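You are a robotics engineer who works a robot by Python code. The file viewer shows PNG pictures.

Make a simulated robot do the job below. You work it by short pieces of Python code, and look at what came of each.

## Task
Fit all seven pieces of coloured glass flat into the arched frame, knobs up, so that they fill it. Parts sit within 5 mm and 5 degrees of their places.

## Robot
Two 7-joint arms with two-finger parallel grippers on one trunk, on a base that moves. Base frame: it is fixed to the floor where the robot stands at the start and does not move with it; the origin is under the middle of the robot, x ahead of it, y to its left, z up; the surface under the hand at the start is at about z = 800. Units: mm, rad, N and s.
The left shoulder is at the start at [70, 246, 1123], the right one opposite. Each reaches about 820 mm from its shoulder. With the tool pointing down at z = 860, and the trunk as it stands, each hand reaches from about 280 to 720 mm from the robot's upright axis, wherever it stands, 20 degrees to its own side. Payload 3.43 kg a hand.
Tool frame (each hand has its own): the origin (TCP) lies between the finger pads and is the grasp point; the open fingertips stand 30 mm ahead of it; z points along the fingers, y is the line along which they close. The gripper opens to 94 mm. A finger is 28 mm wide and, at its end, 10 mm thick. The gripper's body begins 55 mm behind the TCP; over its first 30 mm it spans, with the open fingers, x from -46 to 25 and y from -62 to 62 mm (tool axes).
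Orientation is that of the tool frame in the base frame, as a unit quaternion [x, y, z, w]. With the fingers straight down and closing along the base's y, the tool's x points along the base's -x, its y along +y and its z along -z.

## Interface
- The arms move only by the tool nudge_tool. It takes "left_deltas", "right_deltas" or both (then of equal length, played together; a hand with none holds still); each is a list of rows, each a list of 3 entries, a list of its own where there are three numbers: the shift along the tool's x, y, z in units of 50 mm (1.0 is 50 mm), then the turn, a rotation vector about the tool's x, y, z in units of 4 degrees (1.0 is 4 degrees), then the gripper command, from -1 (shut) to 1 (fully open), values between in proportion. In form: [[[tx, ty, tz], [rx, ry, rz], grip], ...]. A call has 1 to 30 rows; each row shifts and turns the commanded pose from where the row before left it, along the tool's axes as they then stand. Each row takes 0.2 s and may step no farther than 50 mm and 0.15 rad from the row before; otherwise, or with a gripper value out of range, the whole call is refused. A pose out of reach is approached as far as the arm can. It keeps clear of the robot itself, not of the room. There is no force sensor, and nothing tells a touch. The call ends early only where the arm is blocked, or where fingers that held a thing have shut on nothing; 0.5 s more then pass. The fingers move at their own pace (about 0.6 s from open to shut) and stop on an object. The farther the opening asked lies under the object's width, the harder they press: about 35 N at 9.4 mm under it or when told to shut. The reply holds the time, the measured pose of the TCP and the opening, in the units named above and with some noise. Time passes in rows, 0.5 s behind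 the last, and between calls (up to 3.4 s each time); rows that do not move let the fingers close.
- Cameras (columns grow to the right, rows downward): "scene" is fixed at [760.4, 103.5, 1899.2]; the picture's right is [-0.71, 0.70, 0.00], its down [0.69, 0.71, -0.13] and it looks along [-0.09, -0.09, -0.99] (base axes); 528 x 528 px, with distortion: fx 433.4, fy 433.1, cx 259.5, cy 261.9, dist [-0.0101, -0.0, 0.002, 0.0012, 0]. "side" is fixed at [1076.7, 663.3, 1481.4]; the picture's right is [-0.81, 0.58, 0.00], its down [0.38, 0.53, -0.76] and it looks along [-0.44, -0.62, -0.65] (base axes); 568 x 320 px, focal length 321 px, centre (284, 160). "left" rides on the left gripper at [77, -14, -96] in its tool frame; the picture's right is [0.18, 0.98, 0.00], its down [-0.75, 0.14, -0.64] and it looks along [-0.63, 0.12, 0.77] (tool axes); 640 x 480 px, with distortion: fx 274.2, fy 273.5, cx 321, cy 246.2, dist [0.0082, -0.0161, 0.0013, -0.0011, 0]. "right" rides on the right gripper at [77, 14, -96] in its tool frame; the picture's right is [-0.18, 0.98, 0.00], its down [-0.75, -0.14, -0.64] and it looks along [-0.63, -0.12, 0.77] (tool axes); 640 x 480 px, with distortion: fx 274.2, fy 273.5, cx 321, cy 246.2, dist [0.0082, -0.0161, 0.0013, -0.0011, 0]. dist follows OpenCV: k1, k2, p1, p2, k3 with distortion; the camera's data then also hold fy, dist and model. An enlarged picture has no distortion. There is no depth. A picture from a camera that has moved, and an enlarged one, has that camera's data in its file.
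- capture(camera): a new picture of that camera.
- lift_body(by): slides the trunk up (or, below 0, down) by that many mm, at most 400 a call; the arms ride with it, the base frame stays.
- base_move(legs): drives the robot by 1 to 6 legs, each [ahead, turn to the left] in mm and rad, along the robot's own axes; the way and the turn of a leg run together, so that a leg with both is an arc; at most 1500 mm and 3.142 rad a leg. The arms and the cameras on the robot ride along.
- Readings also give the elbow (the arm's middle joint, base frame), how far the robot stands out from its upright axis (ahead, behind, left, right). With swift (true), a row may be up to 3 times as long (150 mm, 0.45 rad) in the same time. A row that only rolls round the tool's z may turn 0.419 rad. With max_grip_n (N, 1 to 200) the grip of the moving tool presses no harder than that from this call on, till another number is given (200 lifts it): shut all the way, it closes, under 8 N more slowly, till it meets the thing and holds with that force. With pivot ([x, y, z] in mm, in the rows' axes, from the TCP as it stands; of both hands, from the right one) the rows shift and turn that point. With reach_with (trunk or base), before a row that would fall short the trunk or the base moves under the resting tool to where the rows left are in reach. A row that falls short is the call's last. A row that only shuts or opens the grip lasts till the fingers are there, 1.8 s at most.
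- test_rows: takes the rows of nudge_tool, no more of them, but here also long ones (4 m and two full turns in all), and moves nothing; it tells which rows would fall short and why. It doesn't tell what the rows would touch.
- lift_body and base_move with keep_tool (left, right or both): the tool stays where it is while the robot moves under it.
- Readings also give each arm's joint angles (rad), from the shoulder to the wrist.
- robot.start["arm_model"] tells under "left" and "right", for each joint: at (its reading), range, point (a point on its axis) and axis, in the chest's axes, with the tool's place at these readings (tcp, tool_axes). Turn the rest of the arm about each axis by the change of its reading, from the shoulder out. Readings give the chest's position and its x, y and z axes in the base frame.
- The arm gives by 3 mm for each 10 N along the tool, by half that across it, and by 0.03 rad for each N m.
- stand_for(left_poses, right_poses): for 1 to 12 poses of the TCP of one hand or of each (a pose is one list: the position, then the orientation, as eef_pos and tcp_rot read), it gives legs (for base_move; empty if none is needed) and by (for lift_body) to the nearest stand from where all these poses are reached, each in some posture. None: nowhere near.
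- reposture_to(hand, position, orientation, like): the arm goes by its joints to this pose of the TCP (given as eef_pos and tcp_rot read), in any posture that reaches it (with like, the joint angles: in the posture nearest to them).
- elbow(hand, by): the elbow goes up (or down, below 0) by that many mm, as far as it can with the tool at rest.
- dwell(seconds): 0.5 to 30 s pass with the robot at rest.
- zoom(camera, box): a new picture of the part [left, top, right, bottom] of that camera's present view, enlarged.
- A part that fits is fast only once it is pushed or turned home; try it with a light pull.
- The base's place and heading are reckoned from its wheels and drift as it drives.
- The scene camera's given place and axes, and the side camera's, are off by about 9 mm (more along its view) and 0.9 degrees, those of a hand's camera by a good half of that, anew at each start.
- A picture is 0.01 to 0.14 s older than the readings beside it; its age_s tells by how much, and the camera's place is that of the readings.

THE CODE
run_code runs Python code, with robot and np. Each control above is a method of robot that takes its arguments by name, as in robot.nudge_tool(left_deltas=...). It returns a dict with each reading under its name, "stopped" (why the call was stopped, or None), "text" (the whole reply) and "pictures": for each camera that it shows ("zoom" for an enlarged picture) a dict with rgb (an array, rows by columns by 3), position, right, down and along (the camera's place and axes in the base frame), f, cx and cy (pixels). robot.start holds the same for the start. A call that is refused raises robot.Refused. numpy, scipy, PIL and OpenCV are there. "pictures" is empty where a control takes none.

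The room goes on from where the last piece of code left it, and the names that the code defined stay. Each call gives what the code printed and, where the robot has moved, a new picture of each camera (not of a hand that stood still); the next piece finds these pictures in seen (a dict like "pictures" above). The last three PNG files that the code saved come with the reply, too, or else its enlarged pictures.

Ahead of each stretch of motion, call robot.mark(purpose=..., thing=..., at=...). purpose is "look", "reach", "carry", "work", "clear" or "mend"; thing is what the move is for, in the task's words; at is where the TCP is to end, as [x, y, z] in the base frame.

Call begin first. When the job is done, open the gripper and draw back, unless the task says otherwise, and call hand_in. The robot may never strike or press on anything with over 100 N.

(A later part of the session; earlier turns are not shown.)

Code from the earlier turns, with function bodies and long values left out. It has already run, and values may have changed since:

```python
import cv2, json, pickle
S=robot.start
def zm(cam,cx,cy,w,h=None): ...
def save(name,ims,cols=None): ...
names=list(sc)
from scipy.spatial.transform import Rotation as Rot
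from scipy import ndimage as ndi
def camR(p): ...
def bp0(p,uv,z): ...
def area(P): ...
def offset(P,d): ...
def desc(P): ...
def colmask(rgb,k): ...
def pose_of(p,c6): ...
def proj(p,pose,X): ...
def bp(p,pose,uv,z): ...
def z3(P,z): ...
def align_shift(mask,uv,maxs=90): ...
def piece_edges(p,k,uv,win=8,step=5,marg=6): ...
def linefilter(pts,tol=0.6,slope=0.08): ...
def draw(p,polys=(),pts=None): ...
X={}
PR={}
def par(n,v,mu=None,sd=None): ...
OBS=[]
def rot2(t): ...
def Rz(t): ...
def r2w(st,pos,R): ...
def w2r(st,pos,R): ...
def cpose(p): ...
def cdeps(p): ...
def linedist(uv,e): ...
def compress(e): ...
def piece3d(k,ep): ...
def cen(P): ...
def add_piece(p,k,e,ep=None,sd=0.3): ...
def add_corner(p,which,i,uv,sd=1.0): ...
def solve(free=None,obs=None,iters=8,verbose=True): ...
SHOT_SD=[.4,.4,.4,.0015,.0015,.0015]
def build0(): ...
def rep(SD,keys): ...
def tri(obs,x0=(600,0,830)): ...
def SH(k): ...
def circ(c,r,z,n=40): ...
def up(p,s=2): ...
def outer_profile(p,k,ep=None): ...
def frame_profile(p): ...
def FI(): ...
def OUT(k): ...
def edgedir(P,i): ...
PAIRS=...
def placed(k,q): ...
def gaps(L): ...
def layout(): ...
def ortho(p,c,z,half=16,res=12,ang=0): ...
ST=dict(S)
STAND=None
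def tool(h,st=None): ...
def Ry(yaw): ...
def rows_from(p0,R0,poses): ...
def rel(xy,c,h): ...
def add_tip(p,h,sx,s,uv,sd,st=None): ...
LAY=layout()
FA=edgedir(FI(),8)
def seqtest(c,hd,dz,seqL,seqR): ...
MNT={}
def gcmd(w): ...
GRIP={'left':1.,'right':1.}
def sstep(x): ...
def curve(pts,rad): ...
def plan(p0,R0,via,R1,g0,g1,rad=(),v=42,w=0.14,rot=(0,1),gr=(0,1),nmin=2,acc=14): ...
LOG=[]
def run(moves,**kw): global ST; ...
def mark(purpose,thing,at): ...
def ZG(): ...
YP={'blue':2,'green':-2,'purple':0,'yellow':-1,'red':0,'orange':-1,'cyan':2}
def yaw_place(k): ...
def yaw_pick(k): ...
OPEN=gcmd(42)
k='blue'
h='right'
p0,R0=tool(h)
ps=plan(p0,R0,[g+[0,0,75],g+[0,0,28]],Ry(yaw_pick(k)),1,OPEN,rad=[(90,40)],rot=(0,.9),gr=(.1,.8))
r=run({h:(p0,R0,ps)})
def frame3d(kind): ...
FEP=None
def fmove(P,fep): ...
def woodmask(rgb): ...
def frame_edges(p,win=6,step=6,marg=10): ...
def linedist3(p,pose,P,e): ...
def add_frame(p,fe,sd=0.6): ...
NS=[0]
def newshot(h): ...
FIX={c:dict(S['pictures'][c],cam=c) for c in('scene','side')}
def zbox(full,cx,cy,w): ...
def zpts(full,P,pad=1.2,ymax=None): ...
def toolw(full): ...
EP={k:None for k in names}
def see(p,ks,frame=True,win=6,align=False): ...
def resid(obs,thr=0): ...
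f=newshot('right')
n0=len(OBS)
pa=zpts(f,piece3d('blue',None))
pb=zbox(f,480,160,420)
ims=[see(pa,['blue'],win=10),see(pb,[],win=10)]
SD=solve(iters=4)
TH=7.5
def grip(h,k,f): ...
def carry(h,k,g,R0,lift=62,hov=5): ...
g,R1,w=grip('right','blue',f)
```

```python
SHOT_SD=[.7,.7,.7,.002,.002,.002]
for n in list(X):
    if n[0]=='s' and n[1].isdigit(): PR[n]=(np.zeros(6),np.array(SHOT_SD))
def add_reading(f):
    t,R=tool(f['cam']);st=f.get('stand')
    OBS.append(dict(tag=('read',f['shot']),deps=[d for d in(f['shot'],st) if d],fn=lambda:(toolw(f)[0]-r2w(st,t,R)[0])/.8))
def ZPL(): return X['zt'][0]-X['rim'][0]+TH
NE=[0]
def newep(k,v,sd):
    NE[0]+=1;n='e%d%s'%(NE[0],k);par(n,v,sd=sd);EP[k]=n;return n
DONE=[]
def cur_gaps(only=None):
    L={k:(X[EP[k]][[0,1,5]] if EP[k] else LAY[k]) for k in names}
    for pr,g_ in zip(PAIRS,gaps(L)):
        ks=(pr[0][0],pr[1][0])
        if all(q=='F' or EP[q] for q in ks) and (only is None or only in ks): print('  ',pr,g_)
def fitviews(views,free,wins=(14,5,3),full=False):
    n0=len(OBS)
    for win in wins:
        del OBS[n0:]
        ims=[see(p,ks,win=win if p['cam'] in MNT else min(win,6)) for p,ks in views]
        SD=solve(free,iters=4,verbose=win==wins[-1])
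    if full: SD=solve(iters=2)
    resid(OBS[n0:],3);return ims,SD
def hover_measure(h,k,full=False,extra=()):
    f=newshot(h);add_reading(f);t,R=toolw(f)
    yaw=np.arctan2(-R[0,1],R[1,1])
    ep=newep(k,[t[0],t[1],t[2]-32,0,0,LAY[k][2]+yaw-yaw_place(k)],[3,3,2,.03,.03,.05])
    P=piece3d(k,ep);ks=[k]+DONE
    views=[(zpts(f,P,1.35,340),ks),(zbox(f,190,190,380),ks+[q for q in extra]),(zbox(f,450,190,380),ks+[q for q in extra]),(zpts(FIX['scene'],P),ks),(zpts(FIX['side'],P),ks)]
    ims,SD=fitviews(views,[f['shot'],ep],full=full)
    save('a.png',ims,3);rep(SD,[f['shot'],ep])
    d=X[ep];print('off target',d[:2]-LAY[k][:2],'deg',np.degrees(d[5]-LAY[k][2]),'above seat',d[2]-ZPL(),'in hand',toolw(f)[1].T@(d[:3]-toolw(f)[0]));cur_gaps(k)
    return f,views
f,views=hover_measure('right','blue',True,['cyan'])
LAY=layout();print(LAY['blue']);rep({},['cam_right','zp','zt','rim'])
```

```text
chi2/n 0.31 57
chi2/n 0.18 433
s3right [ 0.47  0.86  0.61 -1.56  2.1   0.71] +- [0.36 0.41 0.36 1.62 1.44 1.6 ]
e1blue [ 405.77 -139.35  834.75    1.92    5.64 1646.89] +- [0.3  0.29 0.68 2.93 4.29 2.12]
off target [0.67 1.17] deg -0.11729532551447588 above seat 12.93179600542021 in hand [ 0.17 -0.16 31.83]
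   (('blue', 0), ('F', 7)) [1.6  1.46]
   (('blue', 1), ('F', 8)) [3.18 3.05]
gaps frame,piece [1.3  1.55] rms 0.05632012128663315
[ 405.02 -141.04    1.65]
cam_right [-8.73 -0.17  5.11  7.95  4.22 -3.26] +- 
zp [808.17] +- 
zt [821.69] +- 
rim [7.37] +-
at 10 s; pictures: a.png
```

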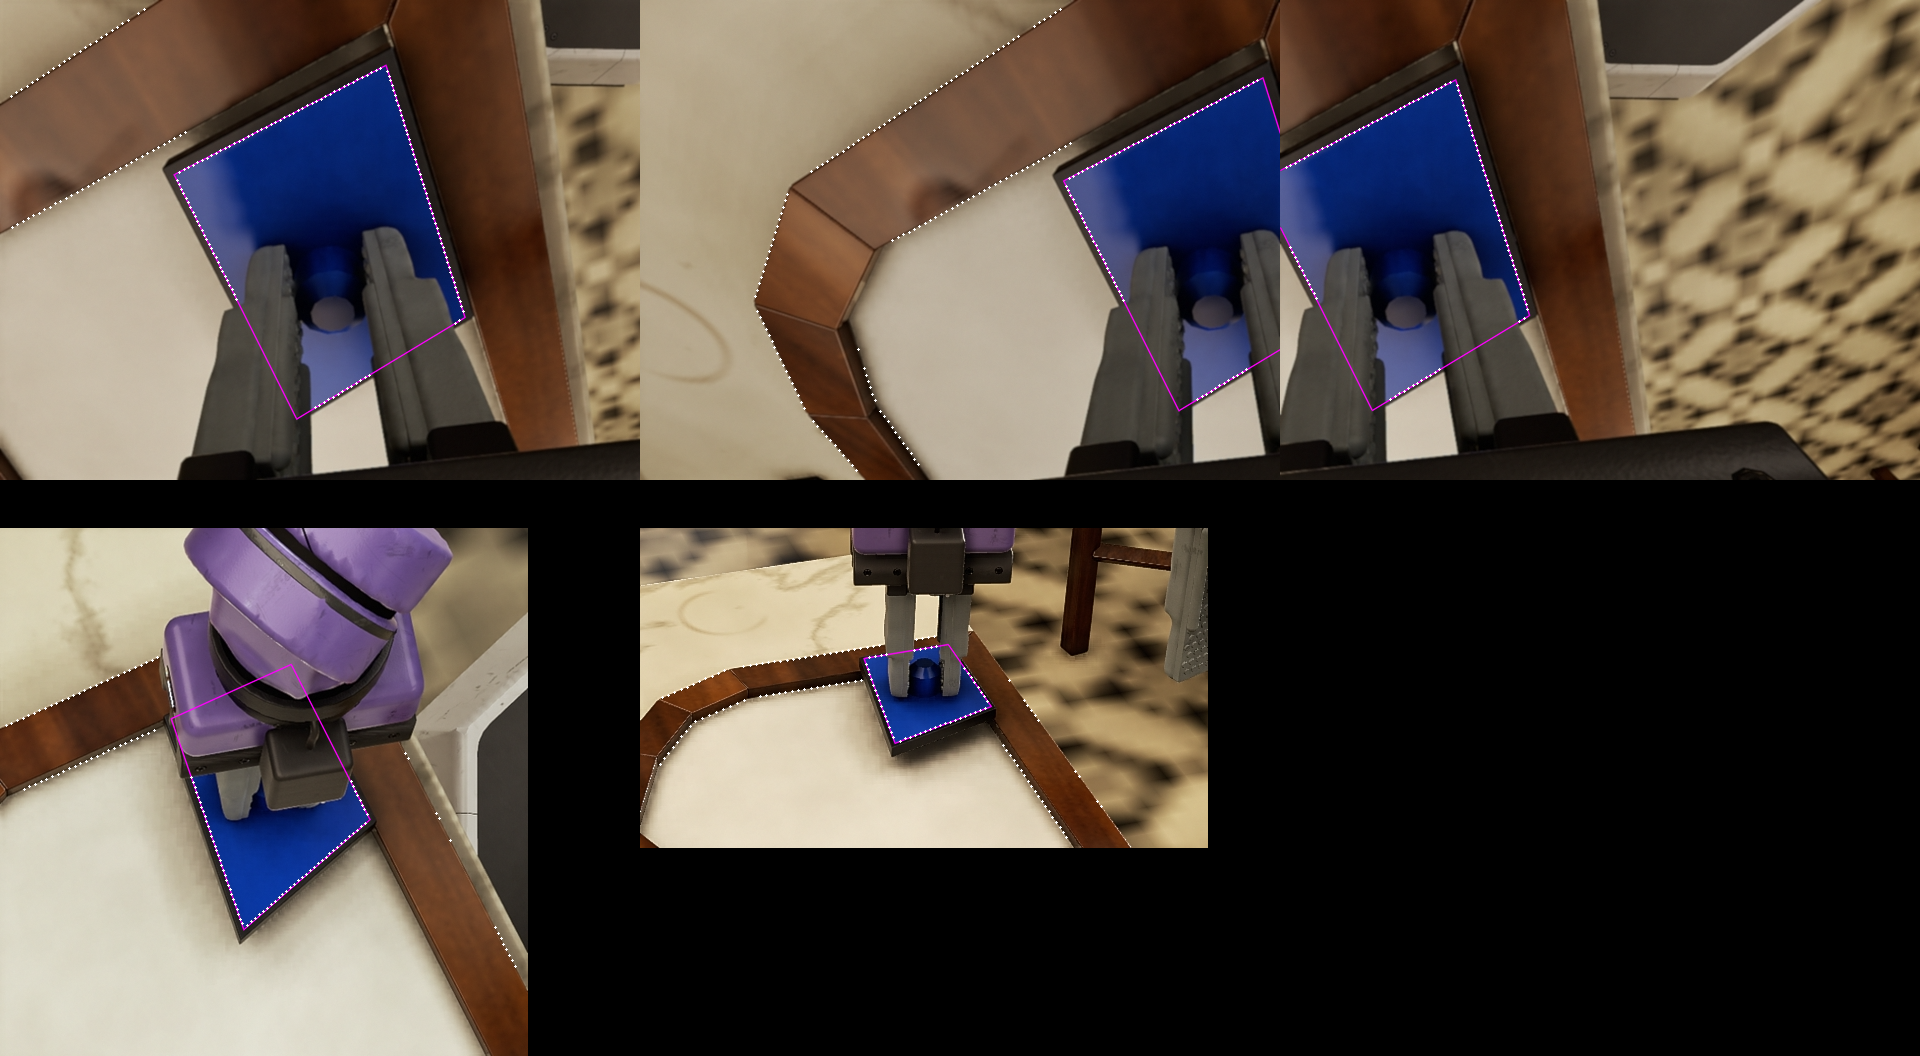

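```python
def lower(h,k,f,above=-0.3,tgt=None,prof=None):
    p0,R0=toolw(f);d=X[EP[k]];tgt=LAY[k] if tgt is None else tgt
    dxy=tgt[:2]-d[:2];dth=tgt[2]-d[5];dz=ZPL()+above-d[2]
    prof=prof or [(.7,.1),(1,.22),(1,.42),(1,.66),(1,.87),(1,1)]
    ps=[(p0+np.r_[dxy*a,dz*b],Rz(dth*a)@R0,-1) for a,b in prof]
    print('move',dxy,dz,np.degrees(dth));return run({h:(p0,R0,ps)})
lower('right','blue',f)
f,views=hover_measure('right','blue')
```

```text
move [-0.75 -1.69] -13.231796005420165 0.11308324268387465
rows 6 stopped None t 11.3 base [-2.4, -0.4, -0.002] chest [0.8, -0.7, 1122.7]
right pos [ 403.5 -141.4  853. ] err [-1.53 -0.59 -0.35] rot err mrad [-1.76 -2.67 -3.38] w 21.0 q [2.021, 0.679, 0.853, 2.121, -1.134, -1.225, 0.646]
chi2/n 0.18 59
s4right [-0.26  0.81  0.02 -0.1   2.63  0.79] +- [0.22 0.25 0.13 1.45 1.03 1.38]
e2blue [ 404.5  -141.32  822.25    1.94    6.19 1646.48] +- [0.09 0.08 0.14 2.64 3.98 1.71]
off target [-0.52 -0.27] deg -0.1361326148930382 above seat 0.4302452598377613 in hand [ 0.19 -0.19 31.73]
   (('blue', 0), ('F', 7)) [1.04 0.87]
   (('blue', 1), ('F', 8)) [0.92 0.77]
at 11 s; pictures: scene, right, side, a.png
```

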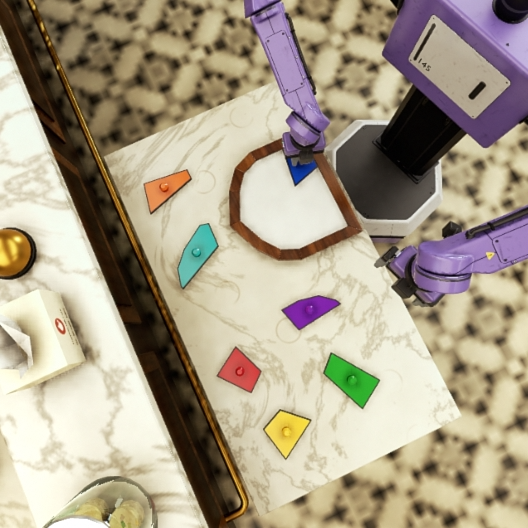

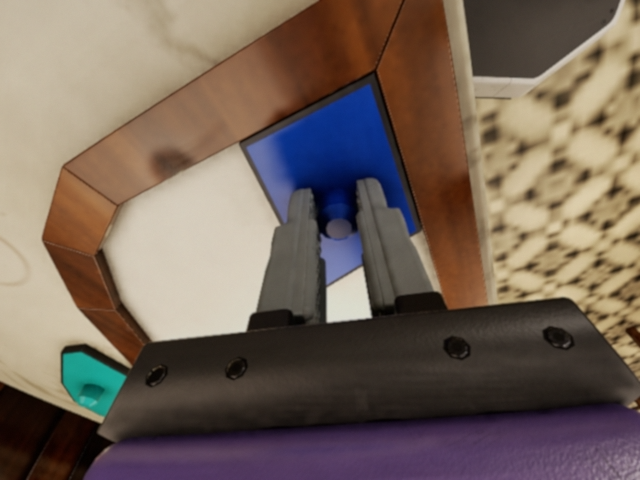

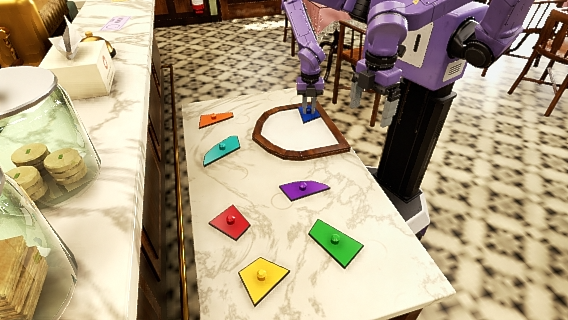

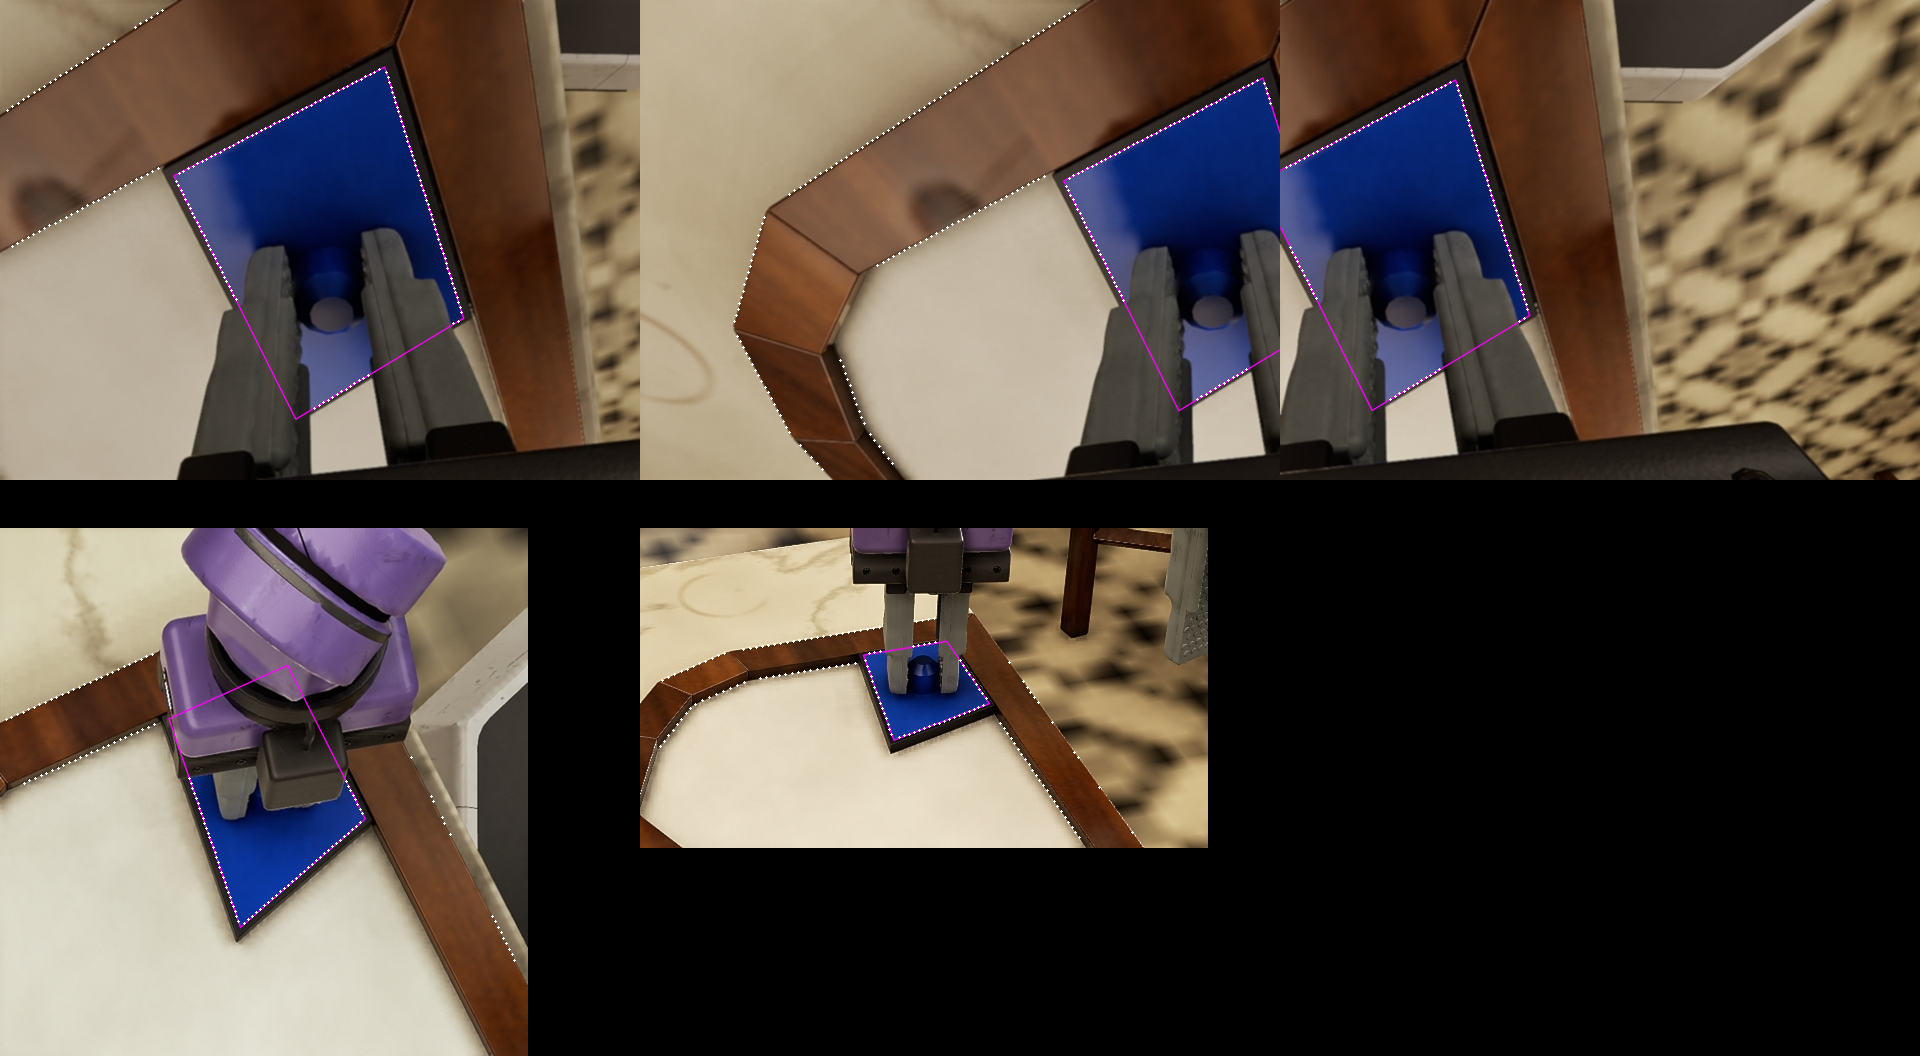

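```python
h='right';p0,R0=toolw(f)
REL=gcmd(38)
ps=[(p0,R0,OPEN)]+plan(p0,R0,[p0+[0,0,110]],R0,OPEN,OPEN,v=32,acc=10)
mark('clear','blue piece of glass',p0+[0,0,110])
run({h:(p0,R0,ps)});DONE.append('blue')
def settle_measure(ks=None,hands=(),full=False,show=True):
    ks=ks or DONE;free=[]
    for k in ks:
        d=X[EP[k]].copy();d[2]=ZPL();d[3:5]=0;free.append(newep(k,d,[3,3,1.5,.02,.02,.05]))
    views=[(zbox(FIX['scene'],x,y,88),DONE) for x,y in[(282,172),(318,215),(272,218)]]+[(zbox(FIX['side'],300,128,96),DONE)]
    for f in hands:
        free.append(f['shot']);views+=[(zbox(f,190,190,380),DONE),(zbox(f,450,190,380),DONE)]
    ims,SD=fitviews(views,free,wins=(8,4,3),full=full)
    if show: save('b.png',ims,3 if hands else 2)
    for k in ks:
        d=X[EP[k]];print(k,'off',d[:2]-LAY[k][:2],'deg %.2f'%np.degrees(d[5]-LAY[k][2]),'dz %.2f'%(d[2]-ZPL()),'tilt mrad',d[3:5]*1e3,'sd',SD[EP[k]][:3])
    cur_gaps()
f=newshot('right');add_reading(f);settle_measure(hands=[f],full=True)
a=zbox(FIX['side'],420,294,96);im=(255*(a['rgb']/255.)**.55).astype(np.uint8)
save('a.png',[cv2.resize(im,None,fx=2,fy=2)])
UV=rot2(-FA)
pf=FIX['side'];print('chairs',bp(pf,cpose(pf),[(335,107),(375,120),(322,113),(510,82),(548,104)],0))
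ps_=dict(FIX['scene']);T=bp(ps_,cpose(ps_),[(104,157),(283,82),(460,414),(262,513)],800);print(T,T[:,:2]@UV.T)
```

```text
rows 8 stopped None t 13.5 base [-2.4, -0.4, -0.002] chest [0.0, 1.4, 1124.0]
right pos [ 404.7 -141.1  962.8] err [ 0.27 -0.08 -1.18] rot err mrad [ 0.   -2.33  1.56] w 41.8 q [2.271, 0.738, 0.939, 2.149, -0.785, -1.443, 0.616]
chi2/n 0.11 71
chi2/n 0.18 635
blue off [-0.94 -0.26] deg -0.10 dz 0.45 tilt mrad [-1.56  1.26] sd [0.26 0.25 0.59]
   (('blue', 0), ('F', 7)) [0.77 0.67]
   (('blue', 1), ('F', 8)) [1.08 0.97]
chairs [[ -673.39 -1078.79     0.  ]
 [ -805.6   -734.03     0.  ]
 [ -518.08 -1070.24     0.  ]
 [-2377.34  -433.7      0.  ]
 [-2232.14   -28.49     0.  ]]
[[ 768.83 -517.9   800.  ]
 [ 272.22 -338.18  800.  ]
 [ 570.53  590.54  800.  ]
 [1079.27  420.1   800.  ]] [[ 894.45 -243.48]
 [ 366.43 -232.81]
 [ 350.59  742.51]
 [ 887.12  744.52]]
at 14 s; pictures: scene, right, side, b.png, a.png
```

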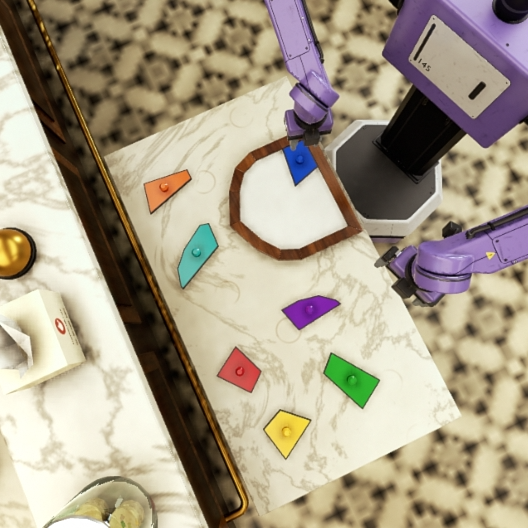

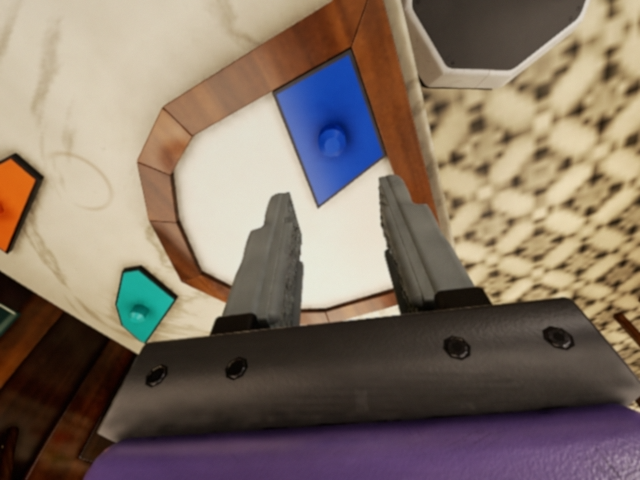

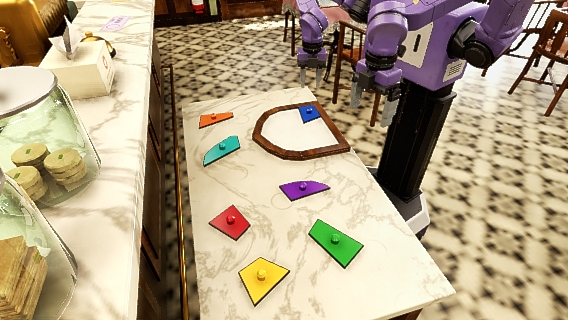

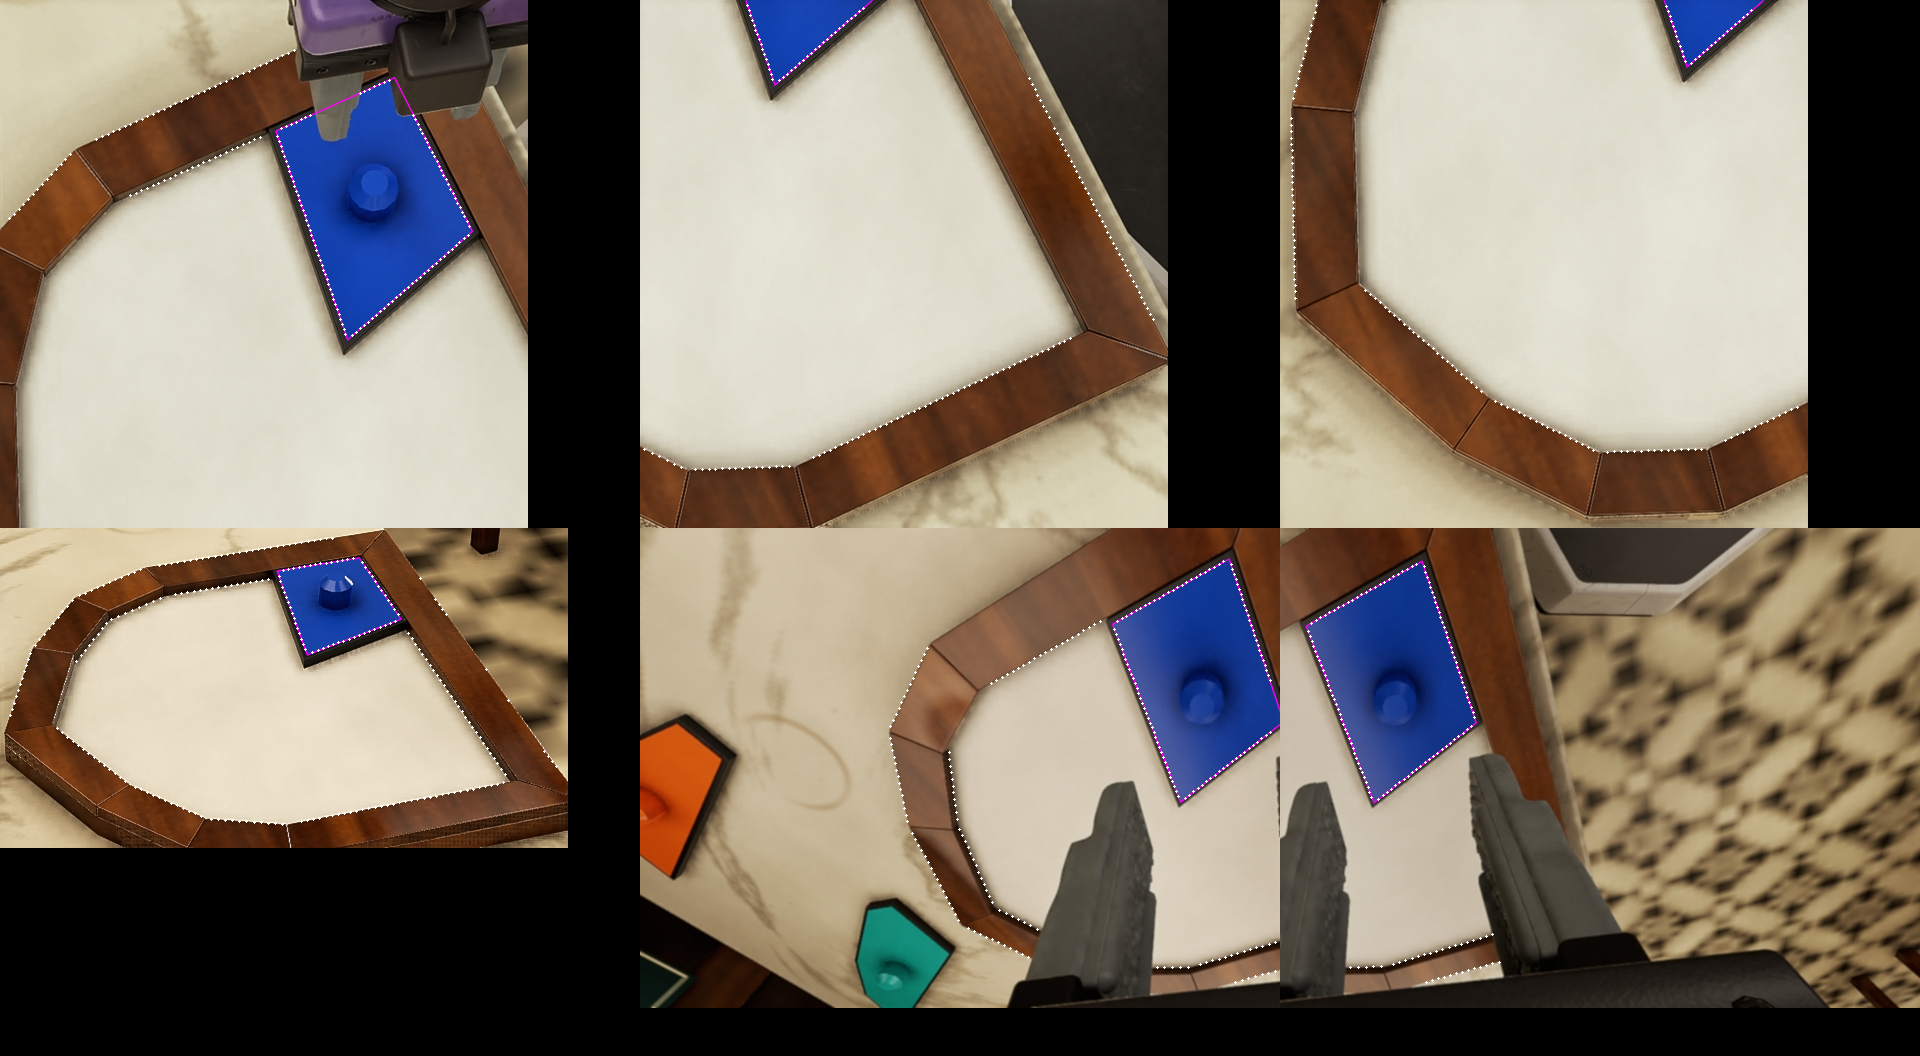

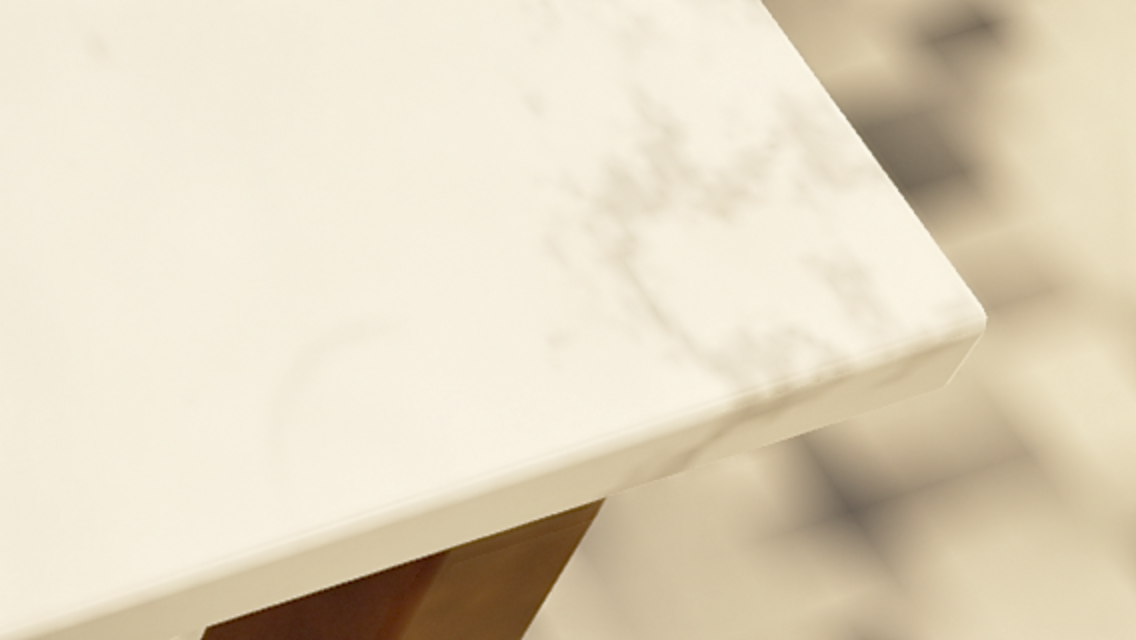

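```python
x,res=tri([(FIX['scene'],(272+440*256/528,22+262*256/528)),(FIX['side'],(284+301/2,181/2))],x0=(100,100,1000));print('chest low corner',x,res)
x2,res=tri([(FIX['scene'],(272+300*256/528,22+333*256/528)),(FIX['side'],(258+300/2,140+120/2))],x0=(100,100,300));print('column foot',x2,res)
if x[2]>850:
    c=np.array([188,66.]);b=np.array(ST['robot x, y, heading']);d=c-b[:2];a=np.arctan2(d[1],d[0])
    mark('reach','green piece of glass',np.r_[cen(SH('green')),ZG()])
    r=robot.base_move(legs=[[0,float(a-b[2])],[float(np.linalg.norm(d)),0],[0,float(np.radians(-20)-a)]]);ST=dict(ST,**r);print(r['text'])
```

```text
chest low corner [126.19 163.48 963.71] [ 0.34 -0.   -0.48  0.12]
column foot [-40.02 121.7  283.61] [ 0.84 -0.06 -1.07  0.21]
time: 18.1
left_eef_pos: [749.0, 113.5, 1071.2]
left_tcp_rot: [0.167, 0.986, 0.0, 0.0]
left_width: 94.0
left_joint angles: [2.726, 0.311, 0.312, 1.679, -0.045, -1.384, 0.752]
left_elbow: [498.7, 309.6, 1369.4]
right_eef_pos: [528.2, -197.3, 963.3]
right_tcp_rot: [-0.315, 0.949, -0.002, -0.003]
right_width: 41.8
right_joint angles: [2.272, 0.731, 0.935, 2.145, -0.777, -1.447, 0.616]
right_elbow: [294.9, -413.0, 1258.2]
trunk travel left (down, up): [-703.0, 137.0]
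robot x, y, heading: [192.1, 67.5, -0.343]
stands out: [571.0, 272.0, 396.0, 497.0]
chest position: [192.6, 68.9, 1122.5]
chest axes: [[0.9437, -0.3307, -0.0002], [0.3307, 0.9437, -0.0006], [0.0004, 0.0005, 1.0]]
at 18 s; pictures: scene, right, left, side
```

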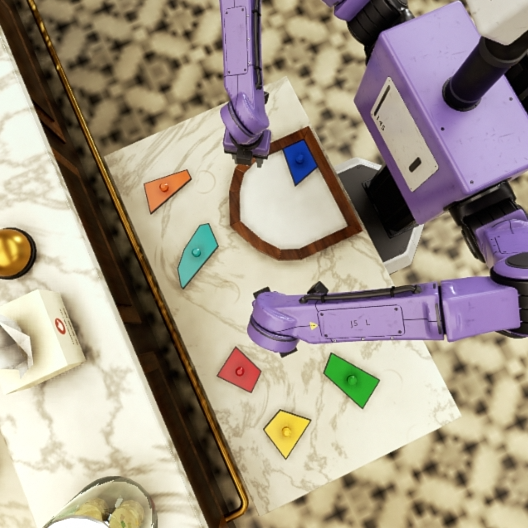

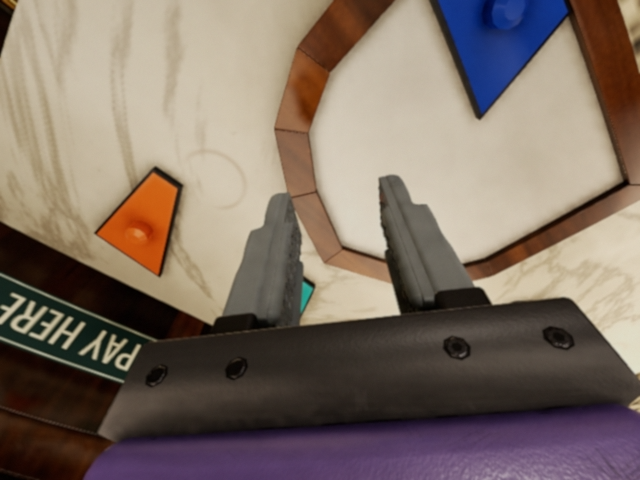

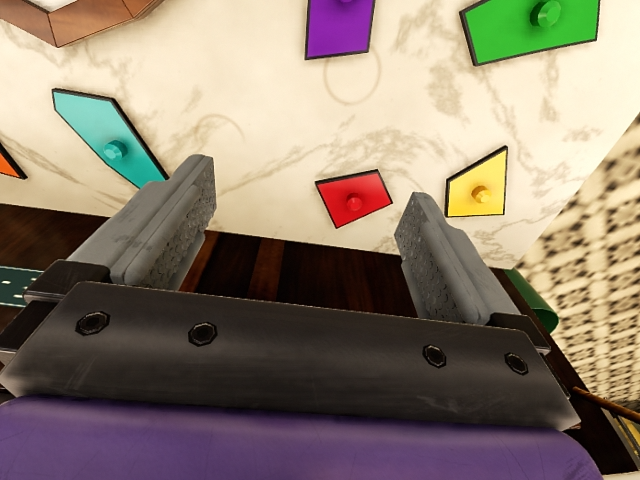

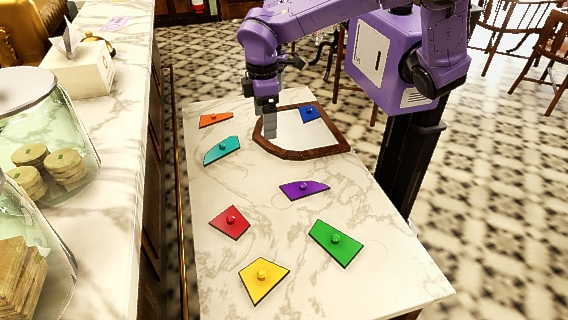

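```python
STAND='st1';par('st1',np.zeros(6),sd=[10,10,.5,.001,.001,.02])
fl=newshot('left');add_reading(fl);fr=newshot('right');add_reading(fr)
views=[(zpts(fl,piece3d(k,None),1.5),[k]) for k in('cyan','purple','green','red','yellow')]+[(zpts(fr,piece3d('orange',None),1.5),['orange']),(zbox(fr,460,150,380),['blue'])]
n0=len(OBS)
for p,ks in views: see(p,ks,frame=False,win=8,align=60)
solve(['st1',fl['shot'],fr['shot']]);del OBS[n0:]
ims,SD=fitviews(views,['st1',fl['shot'],fr['shot']],wins=(6,3),full=True)
save('a.png',[cv2.resize(i,None,fx=.7,fy=.7,interpolation=cv2.INTER_AREA) for i in ims],4)
rep(SD,['st1',fl['shot'],fr['shot'],'cam_left','cam_right','zp','zt','rim','tip'])
LAY=layout()
for k in names: print(k,cen(SH(k)),'->',LAY[k][:2],np.degrees(LAY[k][2]),np.degrees([yaw_pick(k),yaw_place(k)]))
print(toolw(fl)[0],toolw(fr)[0]);cur_gaps()
```

```text
chi2/n 0.09 56
chi2/n 0.15 86
chi2/n 0.17 721
st1 [-0.8  -1.33  0.02  0.23 -0.24  0.02] +- [0.57 0.52 0.35 0.83 0.86 1.4 ]
s6left [-0.68 -0.35 -0.06  0.66  0.9  -0.4 ] +- [0.44 0.45 0.44 1.47 1.46 1.46]
s7right [ 0.37  0.65  0.16 -0.9  -0.87 -0.25] +- [0.48 0.44 0.41 1.37 1.28 1.36]
cam_left [2.78 4.23 9.44 5.35 1.57 4.42] +- [0.28 0.43 0.62 1.5  1.48 1.48]
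cam_right [-8.74 -0.05  5.27  8.62  3.94 -3.22] +- [0.24 0.4  0.53 1.17 1.15 1.17]
zp [807.72] +- [0.59]
zt [821.25] +- [0.58]
rim [7.37] +- [0.11]
tip [13.42  0.74 30.04] +- [0.14 0.17 0.51]
gaps frame,piece [1.37 1.67] rms 0.03734344038227337
blue [ 348.05 -287.56] -> [ 404.84 -141.25] 94.45527058361883 [-38.17  56.29]
orange [ 710.03 -337.89] -> [526.75 -41.01] -90.88919760735405 [ 57.17 -33.71]
cyan [ 766.05 -150.83] -> [587.59 -67.93] 80.02340350435156 [-23.74  56.29]
purple [659.88 154.27] -> [ 542.28 -173.27] 62.87832520890718 [-66.59  -3.71]
red [889.3  143.07] -> [471.75  19.13] 50.742308371681744 [-54.46  -3.71]
green [705.32 346.9 ] -> [ 479.65 -145.99] -42.86527088566415 [-20.85 -63.71]
yellow [905.94 323.5 ] -> [435.16 -53.69] 59.50641363883773 [-93.22 -33.71]
[ 748.29  111.87 1071.63] [ 527.26 -198.4   962.85]
   (('blue', 0), ('F', 7)) [0.77 0.64]
   (('blue', 1), ('F', 8)) [1.1 1. ]
at 18 s; pictures: a.png
```

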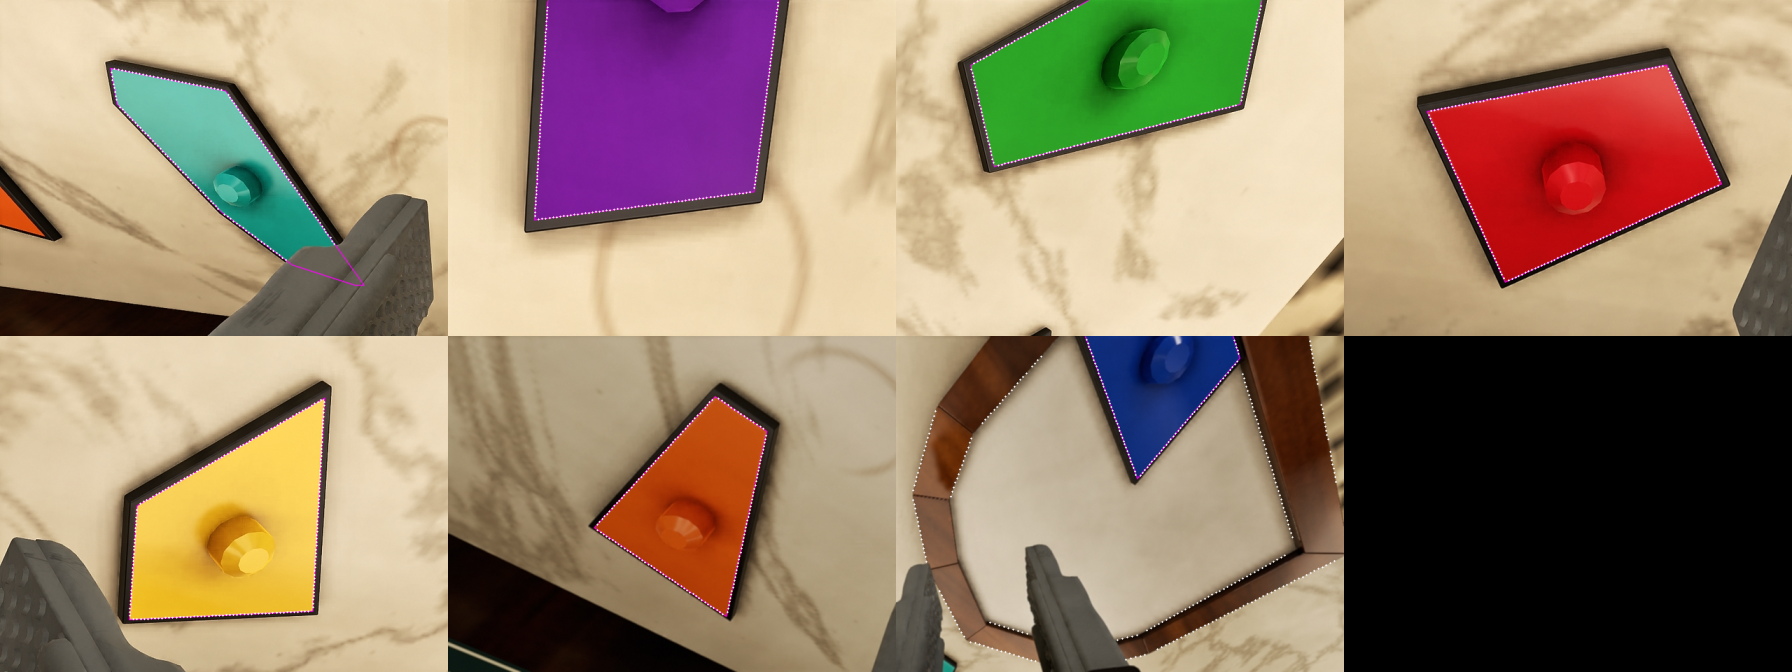

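```python
def gp(k): return np.r_[cen(SH(k)),ZG()]
pl,Rl=toolw(fl);pr_,Rr=toolw(fr)
g=gp('purple');go=gp('orange')
t=np.r_[LAY['purple'][:2],853]
L=[(g+[0,0,28],Ry(yaw_pick('purple')),OPEN),(g,Ry(yaw_pick('purple')),OPEN),(g+[0,0,60],Ry(yaw_pick('purple')),OPEN),(t+[0,0,46],Ry(yaw_place('purple')),OPEN),(t,Ry(yaw_place('purple')),OPEN)]
tx=robot.test_rows(left_deltas=rows_from(pl,Rl,L),right_deltas=rows_from(pr_,Rr,[(go+[0,0,40],Ry(yaw_pick('orange')),OPEN)]*5))['text'];print(tx)
if tx.startswith('every'):
    psl=plan(pl,Rl,[g+[0,0,75],g+[0,0,28]],Ry(yaw_pick('purple')),1,OPEN,rad=[(90,40)],rot=(0,.9),gr=(.1,.8))
    psr=plan(pr_,Rr,[go+[0,0,70],go+[0,0,40]],Ry(yaw_pick('orange')),OPEN,OPEN,rad=[(90,30)],nmin=len(psl))
    mark('reach','purple piece of glass',g)
    run({'left':(pl,Rl,psl),'right':(pr_,Rr,psr)})
def pick_measure(h,k,full=False):
    f=newshot(h);add_reading(f);P=piece3d(k,None)
    others=[q for q in names if q!=k and EP[q] is None]
    views=[(zpts(f,P,1.3,340),[k]),(zbox(f,190,190,380),others),(zbox(f,450,190,380),others)]
    ims,SD=fitviews(views,[f['shot']],full=full);save('c.png',ims);rep(SD,[f['shot']]);print('tool-knob',toolw(f)[0]-gp(k));return f
f=pick_measure('left','purple',True)
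```

```text
every row is in reach
rows 12 stopped None t 21.7 base [192.1, 67.5, -0.343] chest [192.3, 68.4, 1122.7]
left pos [659.99 153.86 866.7 ] err [ 0.11 -0.41 -1.07] rot err mrad [ 1.9  -1.34  0.14] w 42.0 q [2.498, 0.501, 0.257, 2.157, -0.833, -0.766, 0.208]
right pos [ 707.59 -338.64  879.49] err [-2.43 -0.76 -0.27] rot err mrad [1.03 2.47 2.74] w 41.8 q [1.763, 0.489, 1.054, 1.147, -0.787, -1.51, -0.337]
chi2/n 0.22 25
chi2/n 0.17 746
s8left [ 1.27 -0.03  1.09  0.06  1.88 -0.02] +- [0.4  0.42 0.37 1.63 1.28 1.27]
tool-knob [ 0.67  0.79 27.56]
at 22 s; pictures: scene, right, left, side, c.png
```

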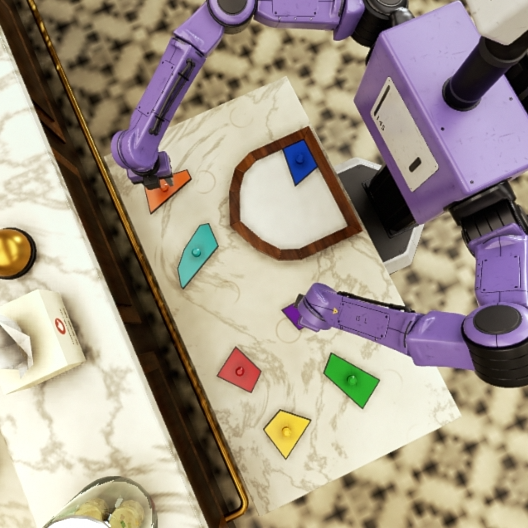

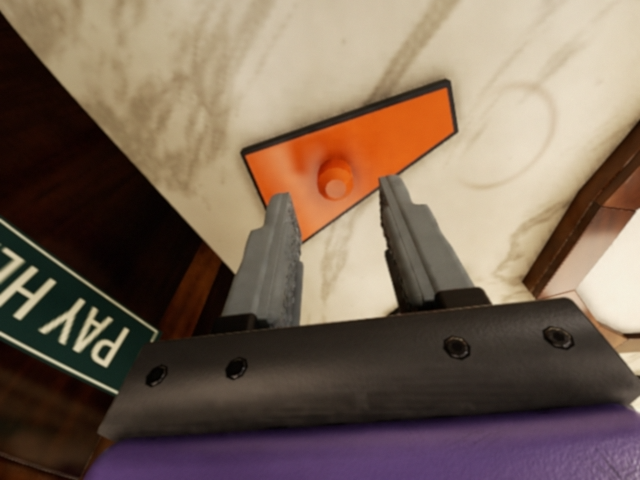

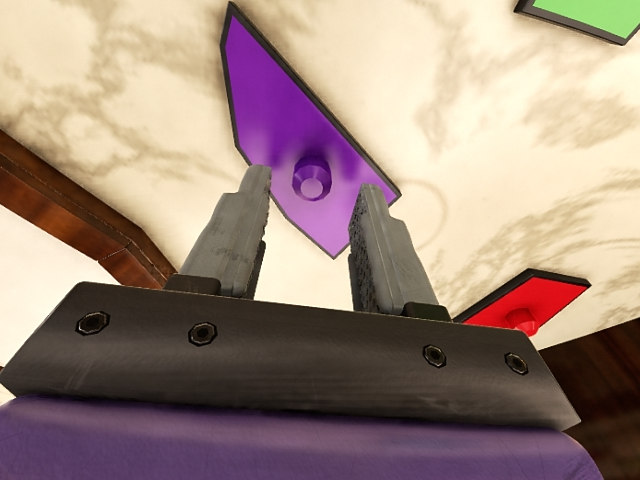

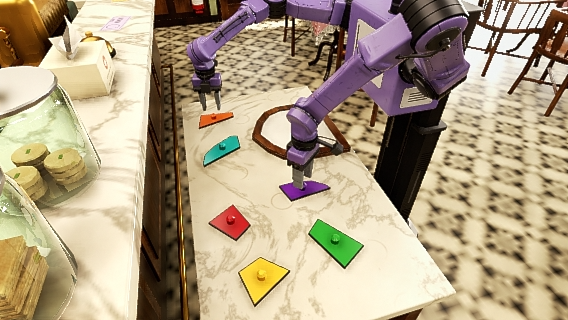

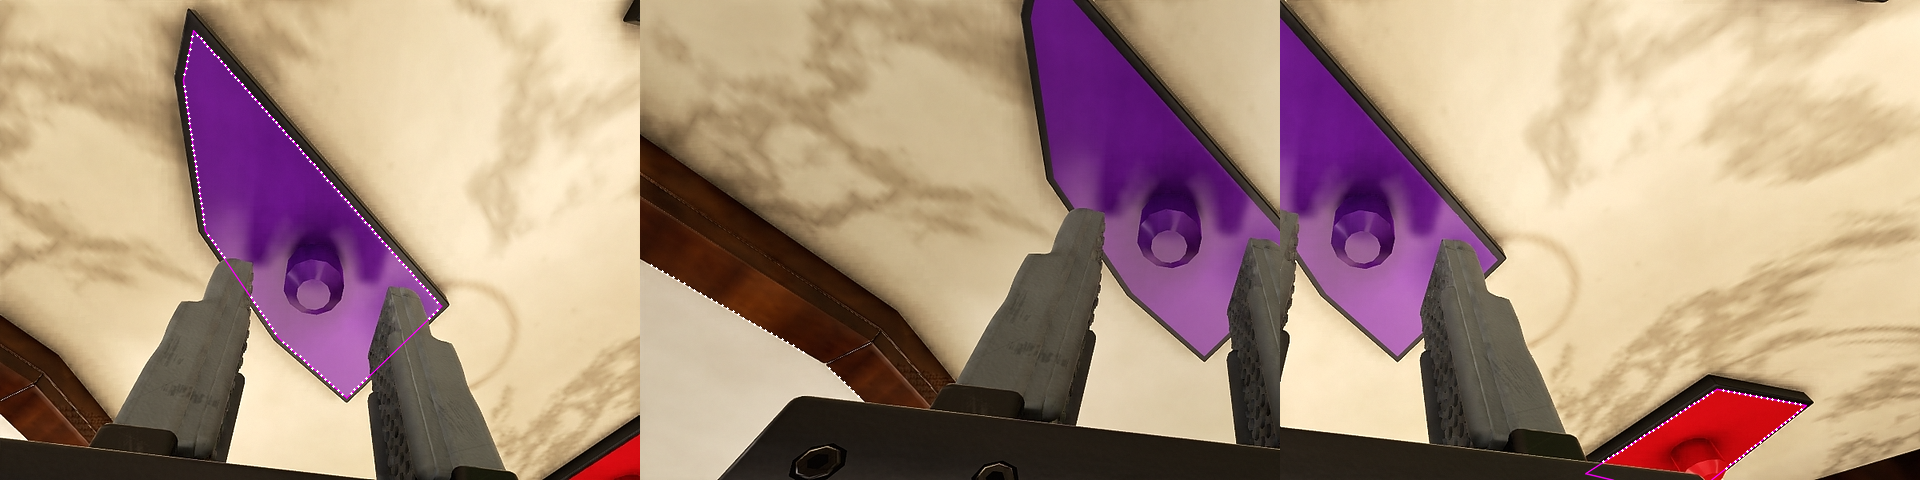

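```python
LAY=layout()
g,R1,w=grip('left','purple',f)
if 17<w<24:
    r=carry('left','purple',g,R1,lift=55)
    if not r['stopped']: f,views=hover_measure('left','purple')
```

```text
gaps frame,piece [1.39 1.7 ] rms 0.037047477460666875
rows 6 stopped None t 23.3 base [192.1, 67.5, -0.343] chest [192.2, 68.9, 1123.9]
left pos [658.3  153.71 839.27] err [-1.4  -0.52 -0.67] rot err mrad [-2.49  6.07 -0.78] w 21.0 q [2.414, 0.471, 0.248, 2.131, -0.89, -0.684, 0.213]
rows 15 stopped None t 27.6 base [192.1, 67.5, -0.343] chest [192.3, 68.7, 1123.5]
left pos [ 540.67 -174.62  866.19] err [-1.57 -1.41  0.23] rot err mrad [-7.54  3.7  -2.23] w 20.9 q [2.016, -0.199, 0.962, 1.497, -0.665, -1.145, 1.955]
chi2/n 0.24 75
s9left [ 0.15 -0.37 -1.1   2.39  0.51  0.37] +- [0.25 0.29 0.14 1.44 1.24 1.15]
e4purple [ 540.66 -175.01  835.05    4.15   -0.   1098.06] +- [0.1  0.1  0.2  3.81 4.77 2.13]
off target [-1.57 -1.8 ] deg 0.029379581299939388 above seat 13.547566100431595 in hand [-0.27 -0.27 32.39]
   (('purple', 1), ('F', 8)) [-0.83 -0.79]
   (('purple', 2), ('F', 0)) [-0.3  -0.26]
   (('purple', 3), ('F', 1)) [0.72 0.8 ]
   (('purple', 4), ('F', 2)) [1.37 1.41]
at 28 s; pictures: scene, left, side, a.png
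```

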